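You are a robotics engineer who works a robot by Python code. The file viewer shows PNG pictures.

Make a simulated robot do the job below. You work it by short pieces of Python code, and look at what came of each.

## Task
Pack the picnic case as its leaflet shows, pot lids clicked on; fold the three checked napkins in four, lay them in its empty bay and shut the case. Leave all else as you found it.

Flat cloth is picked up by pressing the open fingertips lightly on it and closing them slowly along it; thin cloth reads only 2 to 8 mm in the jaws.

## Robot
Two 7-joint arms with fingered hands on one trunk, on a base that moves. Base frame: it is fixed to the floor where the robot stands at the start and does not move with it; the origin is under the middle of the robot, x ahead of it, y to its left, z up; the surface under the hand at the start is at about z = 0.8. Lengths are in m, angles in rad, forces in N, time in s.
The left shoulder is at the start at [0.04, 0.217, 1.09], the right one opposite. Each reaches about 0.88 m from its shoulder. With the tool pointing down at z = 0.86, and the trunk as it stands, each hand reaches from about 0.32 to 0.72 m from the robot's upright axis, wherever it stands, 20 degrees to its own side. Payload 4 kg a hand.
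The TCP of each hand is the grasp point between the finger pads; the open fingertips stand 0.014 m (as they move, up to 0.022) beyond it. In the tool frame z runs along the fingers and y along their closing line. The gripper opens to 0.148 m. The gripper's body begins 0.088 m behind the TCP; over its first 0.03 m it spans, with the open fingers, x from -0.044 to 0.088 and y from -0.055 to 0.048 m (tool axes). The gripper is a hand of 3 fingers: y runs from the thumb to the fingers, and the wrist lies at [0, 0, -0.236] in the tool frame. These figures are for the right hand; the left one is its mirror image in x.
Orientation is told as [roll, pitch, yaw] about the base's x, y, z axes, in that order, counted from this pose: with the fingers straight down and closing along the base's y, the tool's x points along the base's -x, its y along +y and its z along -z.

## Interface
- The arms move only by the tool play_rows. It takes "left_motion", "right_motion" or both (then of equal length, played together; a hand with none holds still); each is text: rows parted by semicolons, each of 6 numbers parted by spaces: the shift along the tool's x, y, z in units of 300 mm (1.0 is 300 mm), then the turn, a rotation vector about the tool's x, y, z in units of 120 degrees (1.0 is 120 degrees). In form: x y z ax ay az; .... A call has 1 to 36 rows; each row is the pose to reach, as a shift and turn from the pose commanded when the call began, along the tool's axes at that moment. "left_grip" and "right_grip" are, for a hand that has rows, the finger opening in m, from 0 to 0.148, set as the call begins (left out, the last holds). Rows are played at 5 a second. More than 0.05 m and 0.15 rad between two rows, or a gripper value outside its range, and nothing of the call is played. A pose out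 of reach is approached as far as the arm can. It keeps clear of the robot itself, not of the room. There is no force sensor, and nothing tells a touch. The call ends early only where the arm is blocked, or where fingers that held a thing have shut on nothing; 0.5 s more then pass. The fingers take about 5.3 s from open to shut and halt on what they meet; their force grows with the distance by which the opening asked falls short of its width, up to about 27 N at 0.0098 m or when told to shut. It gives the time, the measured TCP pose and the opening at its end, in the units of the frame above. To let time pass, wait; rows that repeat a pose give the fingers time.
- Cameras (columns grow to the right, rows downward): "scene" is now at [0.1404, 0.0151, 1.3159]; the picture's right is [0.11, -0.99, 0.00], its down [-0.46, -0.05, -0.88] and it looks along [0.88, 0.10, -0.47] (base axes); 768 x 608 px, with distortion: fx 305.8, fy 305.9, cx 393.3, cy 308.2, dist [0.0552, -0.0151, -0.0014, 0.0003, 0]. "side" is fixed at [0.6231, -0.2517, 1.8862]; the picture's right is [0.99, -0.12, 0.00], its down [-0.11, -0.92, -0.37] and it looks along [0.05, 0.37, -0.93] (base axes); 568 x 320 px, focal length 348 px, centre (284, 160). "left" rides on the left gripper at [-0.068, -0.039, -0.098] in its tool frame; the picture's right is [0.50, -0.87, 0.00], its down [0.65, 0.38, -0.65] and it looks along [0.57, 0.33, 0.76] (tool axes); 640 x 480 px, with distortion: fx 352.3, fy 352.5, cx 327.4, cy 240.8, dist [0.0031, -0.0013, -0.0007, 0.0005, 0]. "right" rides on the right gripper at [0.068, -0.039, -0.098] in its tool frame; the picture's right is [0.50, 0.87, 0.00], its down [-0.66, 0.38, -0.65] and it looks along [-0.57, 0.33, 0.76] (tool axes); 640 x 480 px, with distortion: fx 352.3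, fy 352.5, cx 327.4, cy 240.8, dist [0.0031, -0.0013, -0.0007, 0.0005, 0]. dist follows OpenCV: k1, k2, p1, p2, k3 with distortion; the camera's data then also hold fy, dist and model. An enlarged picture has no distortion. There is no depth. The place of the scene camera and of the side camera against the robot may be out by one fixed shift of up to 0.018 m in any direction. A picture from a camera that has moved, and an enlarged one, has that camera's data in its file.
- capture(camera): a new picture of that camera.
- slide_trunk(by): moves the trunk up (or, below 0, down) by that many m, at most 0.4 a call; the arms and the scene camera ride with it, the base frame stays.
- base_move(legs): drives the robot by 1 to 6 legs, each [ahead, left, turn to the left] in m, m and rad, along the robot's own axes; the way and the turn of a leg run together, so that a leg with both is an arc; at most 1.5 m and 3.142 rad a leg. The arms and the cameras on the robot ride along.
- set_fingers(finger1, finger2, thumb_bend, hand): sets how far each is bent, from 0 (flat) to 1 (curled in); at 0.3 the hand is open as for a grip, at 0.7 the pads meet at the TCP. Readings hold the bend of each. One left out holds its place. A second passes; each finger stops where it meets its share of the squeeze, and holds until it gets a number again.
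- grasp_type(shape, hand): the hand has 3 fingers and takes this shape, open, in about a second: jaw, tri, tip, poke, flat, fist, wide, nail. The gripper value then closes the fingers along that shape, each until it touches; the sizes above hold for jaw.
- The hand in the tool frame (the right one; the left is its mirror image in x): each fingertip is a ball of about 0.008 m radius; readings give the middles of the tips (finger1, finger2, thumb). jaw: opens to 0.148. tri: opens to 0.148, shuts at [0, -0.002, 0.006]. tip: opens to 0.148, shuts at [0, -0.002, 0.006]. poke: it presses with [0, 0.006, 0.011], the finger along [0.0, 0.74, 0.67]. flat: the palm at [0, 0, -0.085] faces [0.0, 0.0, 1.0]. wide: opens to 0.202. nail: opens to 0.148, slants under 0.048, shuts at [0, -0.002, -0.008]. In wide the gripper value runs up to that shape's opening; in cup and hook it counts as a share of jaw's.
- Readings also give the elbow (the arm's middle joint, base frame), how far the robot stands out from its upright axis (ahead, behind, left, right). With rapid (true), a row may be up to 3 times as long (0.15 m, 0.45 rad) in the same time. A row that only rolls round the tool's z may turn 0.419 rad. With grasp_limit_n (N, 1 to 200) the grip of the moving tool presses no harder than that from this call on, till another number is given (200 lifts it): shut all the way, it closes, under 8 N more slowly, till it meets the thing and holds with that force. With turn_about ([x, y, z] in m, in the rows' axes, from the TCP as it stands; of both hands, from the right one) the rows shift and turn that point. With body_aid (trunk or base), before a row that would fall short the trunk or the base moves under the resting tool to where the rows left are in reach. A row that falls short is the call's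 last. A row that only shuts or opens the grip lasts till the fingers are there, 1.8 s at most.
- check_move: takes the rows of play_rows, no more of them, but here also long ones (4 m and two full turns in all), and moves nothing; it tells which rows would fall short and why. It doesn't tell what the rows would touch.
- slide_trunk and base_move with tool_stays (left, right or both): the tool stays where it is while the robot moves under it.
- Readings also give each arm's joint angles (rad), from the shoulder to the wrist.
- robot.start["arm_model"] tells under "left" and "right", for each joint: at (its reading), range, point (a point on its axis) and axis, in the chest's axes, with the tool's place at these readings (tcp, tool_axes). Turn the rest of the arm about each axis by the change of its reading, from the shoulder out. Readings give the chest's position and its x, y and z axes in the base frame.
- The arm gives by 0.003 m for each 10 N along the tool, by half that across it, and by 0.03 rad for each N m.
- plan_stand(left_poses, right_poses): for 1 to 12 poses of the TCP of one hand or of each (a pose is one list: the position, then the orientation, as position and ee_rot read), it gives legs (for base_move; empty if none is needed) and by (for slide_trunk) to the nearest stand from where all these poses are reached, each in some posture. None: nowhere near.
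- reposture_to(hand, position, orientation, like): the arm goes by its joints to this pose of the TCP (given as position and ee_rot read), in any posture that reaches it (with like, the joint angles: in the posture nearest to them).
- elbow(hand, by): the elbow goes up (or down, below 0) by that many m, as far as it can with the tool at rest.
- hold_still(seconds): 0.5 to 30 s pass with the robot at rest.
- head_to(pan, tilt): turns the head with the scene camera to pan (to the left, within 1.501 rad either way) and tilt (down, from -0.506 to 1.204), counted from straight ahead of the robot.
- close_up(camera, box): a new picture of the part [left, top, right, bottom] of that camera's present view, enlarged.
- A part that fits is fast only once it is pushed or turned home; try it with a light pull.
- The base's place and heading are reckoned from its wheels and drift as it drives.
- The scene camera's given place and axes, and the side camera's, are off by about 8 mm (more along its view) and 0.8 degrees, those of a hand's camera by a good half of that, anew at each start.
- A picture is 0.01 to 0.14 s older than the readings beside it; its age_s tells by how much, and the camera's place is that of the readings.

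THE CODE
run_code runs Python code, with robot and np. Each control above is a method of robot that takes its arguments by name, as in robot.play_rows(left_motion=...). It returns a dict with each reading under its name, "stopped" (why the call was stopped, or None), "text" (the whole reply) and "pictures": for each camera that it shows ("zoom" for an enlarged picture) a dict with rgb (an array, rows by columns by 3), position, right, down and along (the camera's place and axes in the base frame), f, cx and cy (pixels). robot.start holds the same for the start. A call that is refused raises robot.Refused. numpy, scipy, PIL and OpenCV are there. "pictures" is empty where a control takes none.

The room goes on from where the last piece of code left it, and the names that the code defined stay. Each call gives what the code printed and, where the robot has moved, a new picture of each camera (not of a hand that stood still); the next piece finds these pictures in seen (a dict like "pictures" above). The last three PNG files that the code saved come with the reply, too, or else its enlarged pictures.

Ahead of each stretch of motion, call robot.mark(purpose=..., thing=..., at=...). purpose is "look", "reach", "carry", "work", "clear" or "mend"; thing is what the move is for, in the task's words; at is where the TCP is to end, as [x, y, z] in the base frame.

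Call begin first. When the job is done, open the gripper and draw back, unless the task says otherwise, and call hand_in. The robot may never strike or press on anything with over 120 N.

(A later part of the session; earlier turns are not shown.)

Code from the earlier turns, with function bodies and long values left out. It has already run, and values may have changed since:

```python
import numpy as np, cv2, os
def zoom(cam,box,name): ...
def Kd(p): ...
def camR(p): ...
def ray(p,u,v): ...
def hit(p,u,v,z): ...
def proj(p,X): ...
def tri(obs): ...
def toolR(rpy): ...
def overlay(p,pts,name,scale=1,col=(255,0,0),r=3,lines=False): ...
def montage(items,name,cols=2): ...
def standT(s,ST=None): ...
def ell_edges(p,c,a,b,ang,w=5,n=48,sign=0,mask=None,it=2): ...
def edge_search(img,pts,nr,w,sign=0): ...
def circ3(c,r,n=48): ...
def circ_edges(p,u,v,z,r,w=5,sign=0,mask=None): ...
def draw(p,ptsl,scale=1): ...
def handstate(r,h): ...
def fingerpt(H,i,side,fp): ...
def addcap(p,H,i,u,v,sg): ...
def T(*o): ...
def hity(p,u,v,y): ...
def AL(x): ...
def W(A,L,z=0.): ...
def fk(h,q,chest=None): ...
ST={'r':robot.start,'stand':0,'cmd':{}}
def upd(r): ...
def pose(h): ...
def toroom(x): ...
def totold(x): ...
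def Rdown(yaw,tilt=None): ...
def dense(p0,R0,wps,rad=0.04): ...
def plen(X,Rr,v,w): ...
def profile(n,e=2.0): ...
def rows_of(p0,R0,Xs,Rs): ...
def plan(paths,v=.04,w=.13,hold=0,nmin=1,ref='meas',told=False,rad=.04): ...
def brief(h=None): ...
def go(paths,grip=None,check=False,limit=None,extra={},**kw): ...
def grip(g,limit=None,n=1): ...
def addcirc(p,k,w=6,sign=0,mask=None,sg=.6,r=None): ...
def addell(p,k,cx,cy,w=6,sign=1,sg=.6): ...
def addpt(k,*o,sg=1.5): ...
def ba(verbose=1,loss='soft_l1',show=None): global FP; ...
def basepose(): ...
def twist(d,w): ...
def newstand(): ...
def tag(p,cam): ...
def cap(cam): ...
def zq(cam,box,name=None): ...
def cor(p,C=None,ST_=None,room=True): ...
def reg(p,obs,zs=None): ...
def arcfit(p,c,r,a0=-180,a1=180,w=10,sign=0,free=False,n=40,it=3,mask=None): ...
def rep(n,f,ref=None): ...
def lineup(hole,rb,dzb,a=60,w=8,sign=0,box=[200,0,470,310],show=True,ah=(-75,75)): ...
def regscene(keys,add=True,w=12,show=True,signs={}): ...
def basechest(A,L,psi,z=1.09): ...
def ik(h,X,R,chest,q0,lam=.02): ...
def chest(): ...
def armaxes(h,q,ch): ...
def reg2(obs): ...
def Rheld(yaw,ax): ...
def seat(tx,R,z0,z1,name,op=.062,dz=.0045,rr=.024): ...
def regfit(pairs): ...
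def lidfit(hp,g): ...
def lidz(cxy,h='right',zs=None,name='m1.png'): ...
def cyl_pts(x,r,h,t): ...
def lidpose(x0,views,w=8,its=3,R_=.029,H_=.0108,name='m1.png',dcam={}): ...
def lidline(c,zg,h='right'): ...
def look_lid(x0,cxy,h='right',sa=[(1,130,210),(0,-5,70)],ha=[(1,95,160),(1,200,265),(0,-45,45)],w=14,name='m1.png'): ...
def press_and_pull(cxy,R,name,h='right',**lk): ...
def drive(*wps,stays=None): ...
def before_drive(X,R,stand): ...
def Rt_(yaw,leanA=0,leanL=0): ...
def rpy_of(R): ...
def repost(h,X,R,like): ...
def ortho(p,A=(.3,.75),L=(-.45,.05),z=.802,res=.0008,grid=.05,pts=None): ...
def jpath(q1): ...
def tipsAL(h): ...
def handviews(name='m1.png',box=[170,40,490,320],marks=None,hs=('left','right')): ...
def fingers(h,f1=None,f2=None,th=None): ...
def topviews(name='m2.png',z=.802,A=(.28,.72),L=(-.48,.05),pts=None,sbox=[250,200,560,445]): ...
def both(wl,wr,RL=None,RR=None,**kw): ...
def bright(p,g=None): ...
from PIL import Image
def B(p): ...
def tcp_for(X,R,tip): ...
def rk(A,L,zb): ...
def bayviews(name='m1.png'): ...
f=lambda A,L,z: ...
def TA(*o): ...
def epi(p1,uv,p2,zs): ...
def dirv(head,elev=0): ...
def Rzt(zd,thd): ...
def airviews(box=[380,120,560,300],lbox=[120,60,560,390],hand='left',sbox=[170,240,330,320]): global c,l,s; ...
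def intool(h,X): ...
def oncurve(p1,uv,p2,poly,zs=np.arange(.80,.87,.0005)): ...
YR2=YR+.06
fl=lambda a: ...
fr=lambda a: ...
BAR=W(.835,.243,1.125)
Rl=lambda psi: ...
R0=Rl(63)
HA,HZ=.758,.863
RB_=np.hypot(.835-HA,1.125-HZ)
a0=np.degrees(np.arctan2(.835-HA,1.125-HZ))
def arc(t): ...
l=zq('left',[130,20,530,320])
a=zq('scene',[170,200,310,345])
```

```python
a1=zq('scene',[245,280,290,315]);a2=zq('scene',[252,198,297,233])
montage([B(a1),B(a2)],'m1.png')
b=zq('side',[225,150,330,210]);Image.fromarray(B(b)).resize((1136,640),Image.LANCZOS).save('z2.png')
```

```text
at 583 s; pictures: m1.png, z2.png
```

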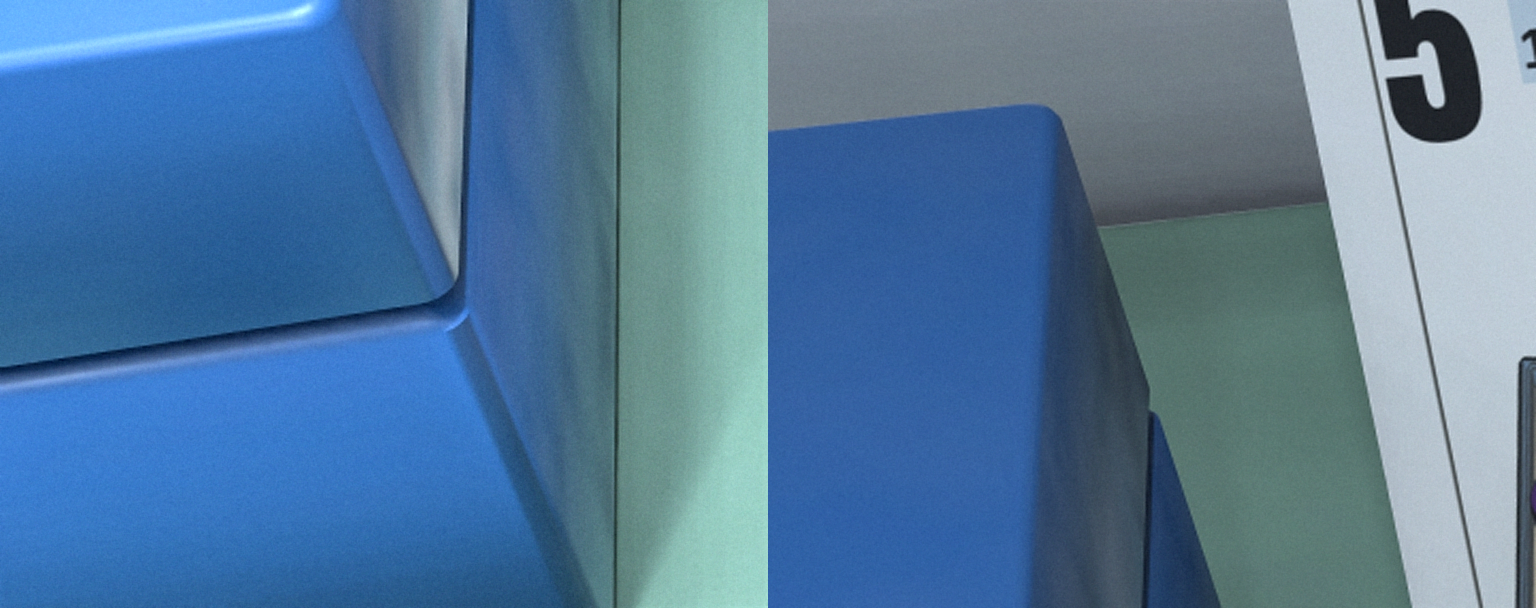

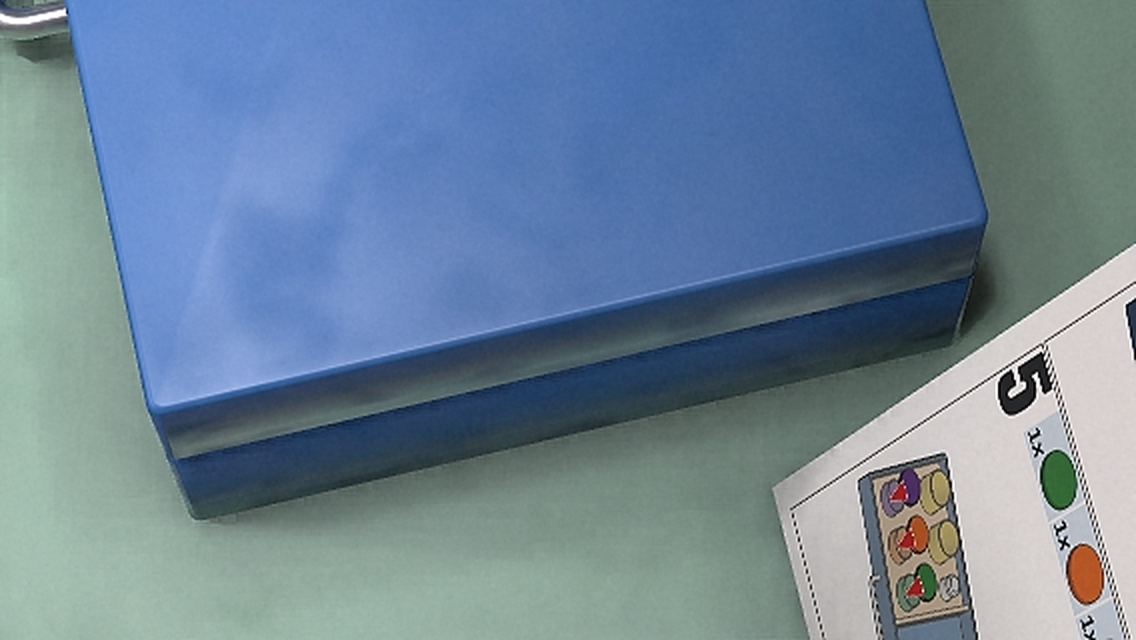

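```python
robot.mark(purpose='clear',thing='picnic case',at=[float(x) for x in W(.43,.2,1.03)])
fingers('left',th=.50)
Xe,Re=arc(101)
R1=Rl(40)
p1={'left':[(Xe+.003*Re[:,1]-.032*Re[:,2],R1,.008),(W(.452,.243,.95),Rl(28))]}
go(p1,check=True)
go(p1,v=.012,w=.06)
p2={'left':[(W(.43,.21,1.04),Rl(12))],'right':[(W(.41,-.45,1.02),Rt_(YR2-1.2,leanA=-5))]}
go(p2,check=True)
go(p2,grip={'left':.1,'right':.1},v=.012,w=.04)
a=zq('scene',[0,185,310,370]);Image.fromarray(B(a)).save('z1.png')
a1=zq('scene',[245,280,290,315]);a2=zq('scene',[252,198,297,233])
montage([B(a1),B(a2)],'m1.png')
```

```text
left t 584.9 bend [0.67, 0.67, 0.57] tips [[-0.0138, 0.0073, 0.0062], [0.0128, 0.0071, 0.0059], [0.0003, -0.031, 0.005]] w 0.0258 z 0.8805
5 rows: every row is in reach
left fingertips at the last pose, as now bent (base frame): [[0.426, 0.3, 0.942], [0.428, 0.275, 0.942], [0.461, 0.29, 0.961]]
left t 587.2 room [0.4227 0.2919 0.9507] AL [0.4532 0.242  0.9507] rot [-0.49, 0.0, 1.667] grip 0.0391 q [2.225, 1.339, -2.04, 2.353, -2.244, 1.59, 0.576] elbow [0.122, 0.476, 1.148] chest z 1.0906
5 rows: every row is in reach
left fingertips at the last pose, as now bent (base frame): [[0.404, 0.265, 1.032], [0.406, 0.24, 1.032], [0.456, 0.257, 1.043]]
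right fingertips at the last pose, as now bent (base frame): [[0.469, -0.411, 1.015], [0.446, -0.418, 1.013], [0.443, -0.363, 1.013]]
left t 590.4 room [0.4037 0.2575 1.04  ] AL [0.4304 0.2099 1.04  ] rot [-0.208, -0.002, 1.667] grip 0.0981 q [2.412, 1.101, -1.981, 2.11, -1.876, 1.918, 0.353] elbow [0.164, 0.443, 1.225] chest z 1.0902
right t 590.4 room [ 0.4587 -0.4016  1.0197] AL [ 0.41   -0.4511  1.0197] rot [0.017, 0.089, -2.861] grip 0.0979 q [2.173, 1.143, -1.758, 2.042, -1.997, 2.136, -1.613] elbow [0.259, -0.619, 1.187] chest z 1.0902
at 590 s; pictures: scene, right, left, side, z1.png, m1.png
```

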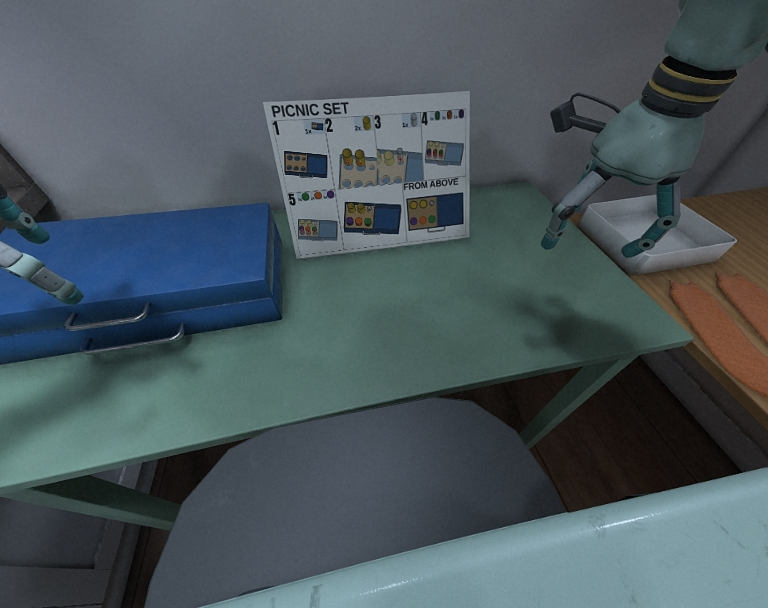

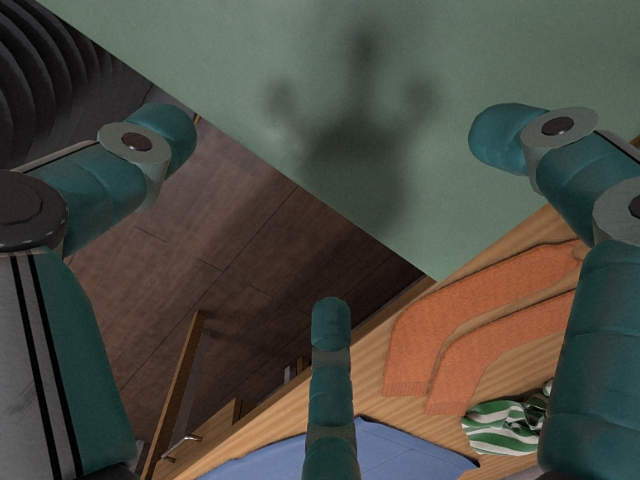

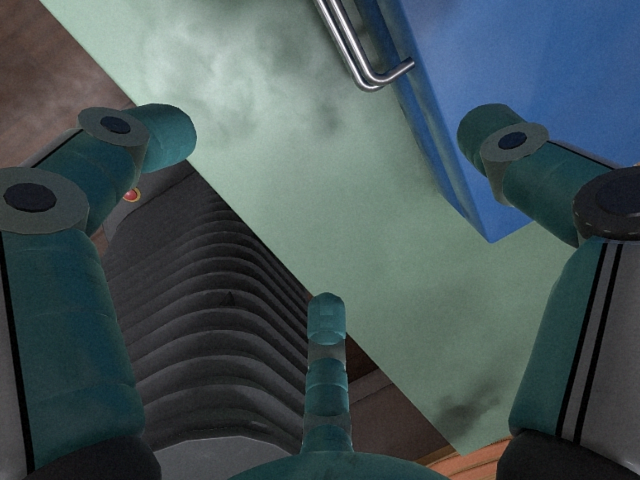

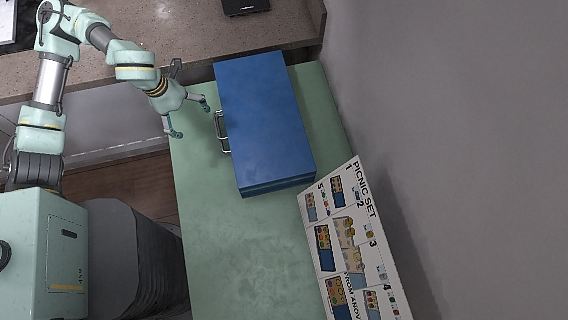

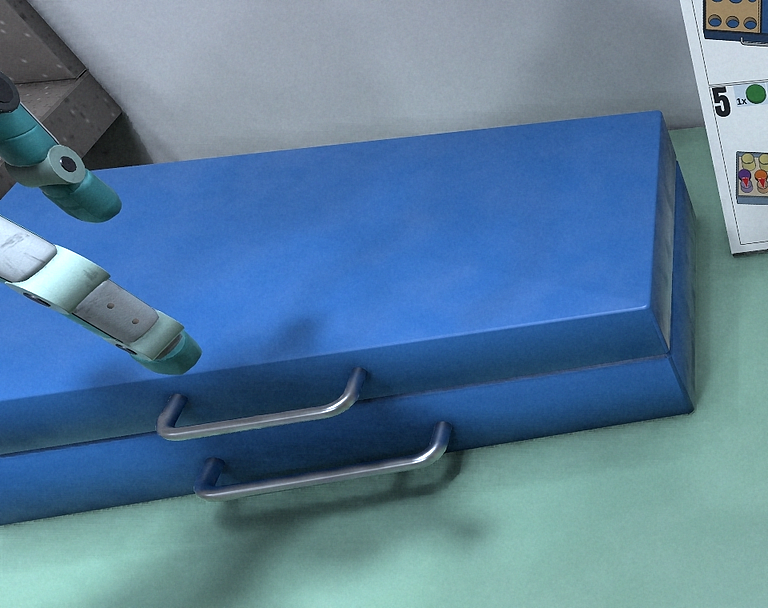

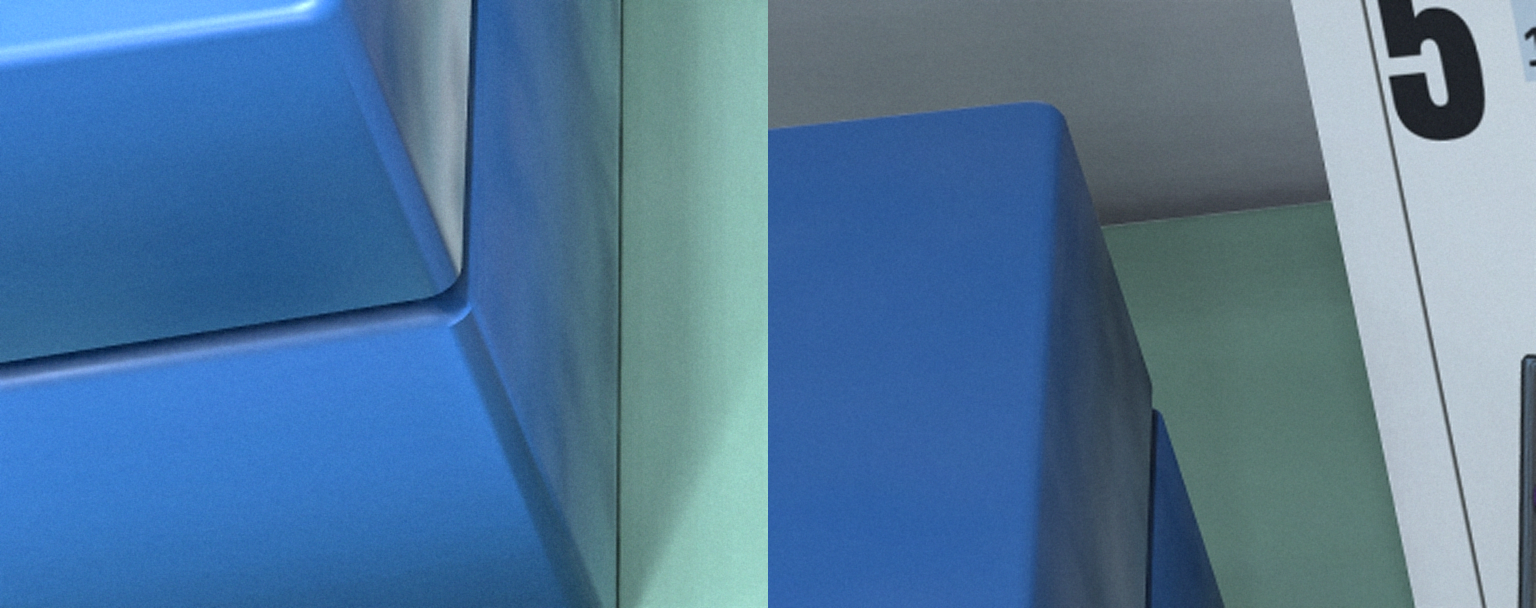

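```python
from PIL import Image
for c in ("scene","side"):
    r = robot.capture(camera=c)
    p = r["pictures"][c]
    Image.fromarray(np.asarray(p["rgb"]).astype("uint8")).save(f"final_{c}.png")
print(r["text"][:1200])
```

```text
taken
at 590 s; pictures: final_scene.png, final_side.png
```

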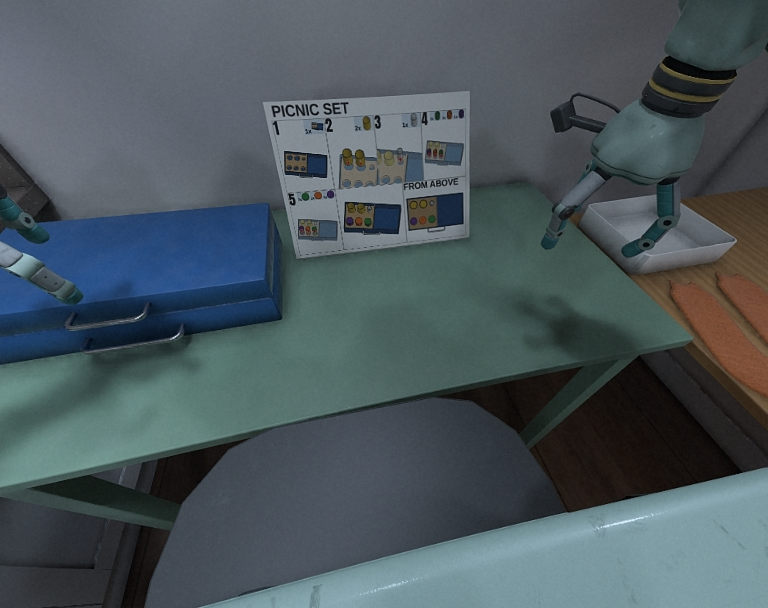

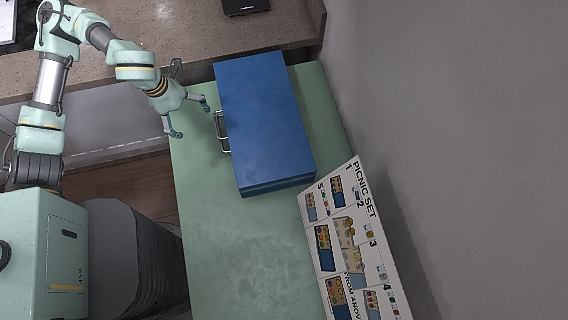

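Request:
hand_in()

```text
Handed in.
```

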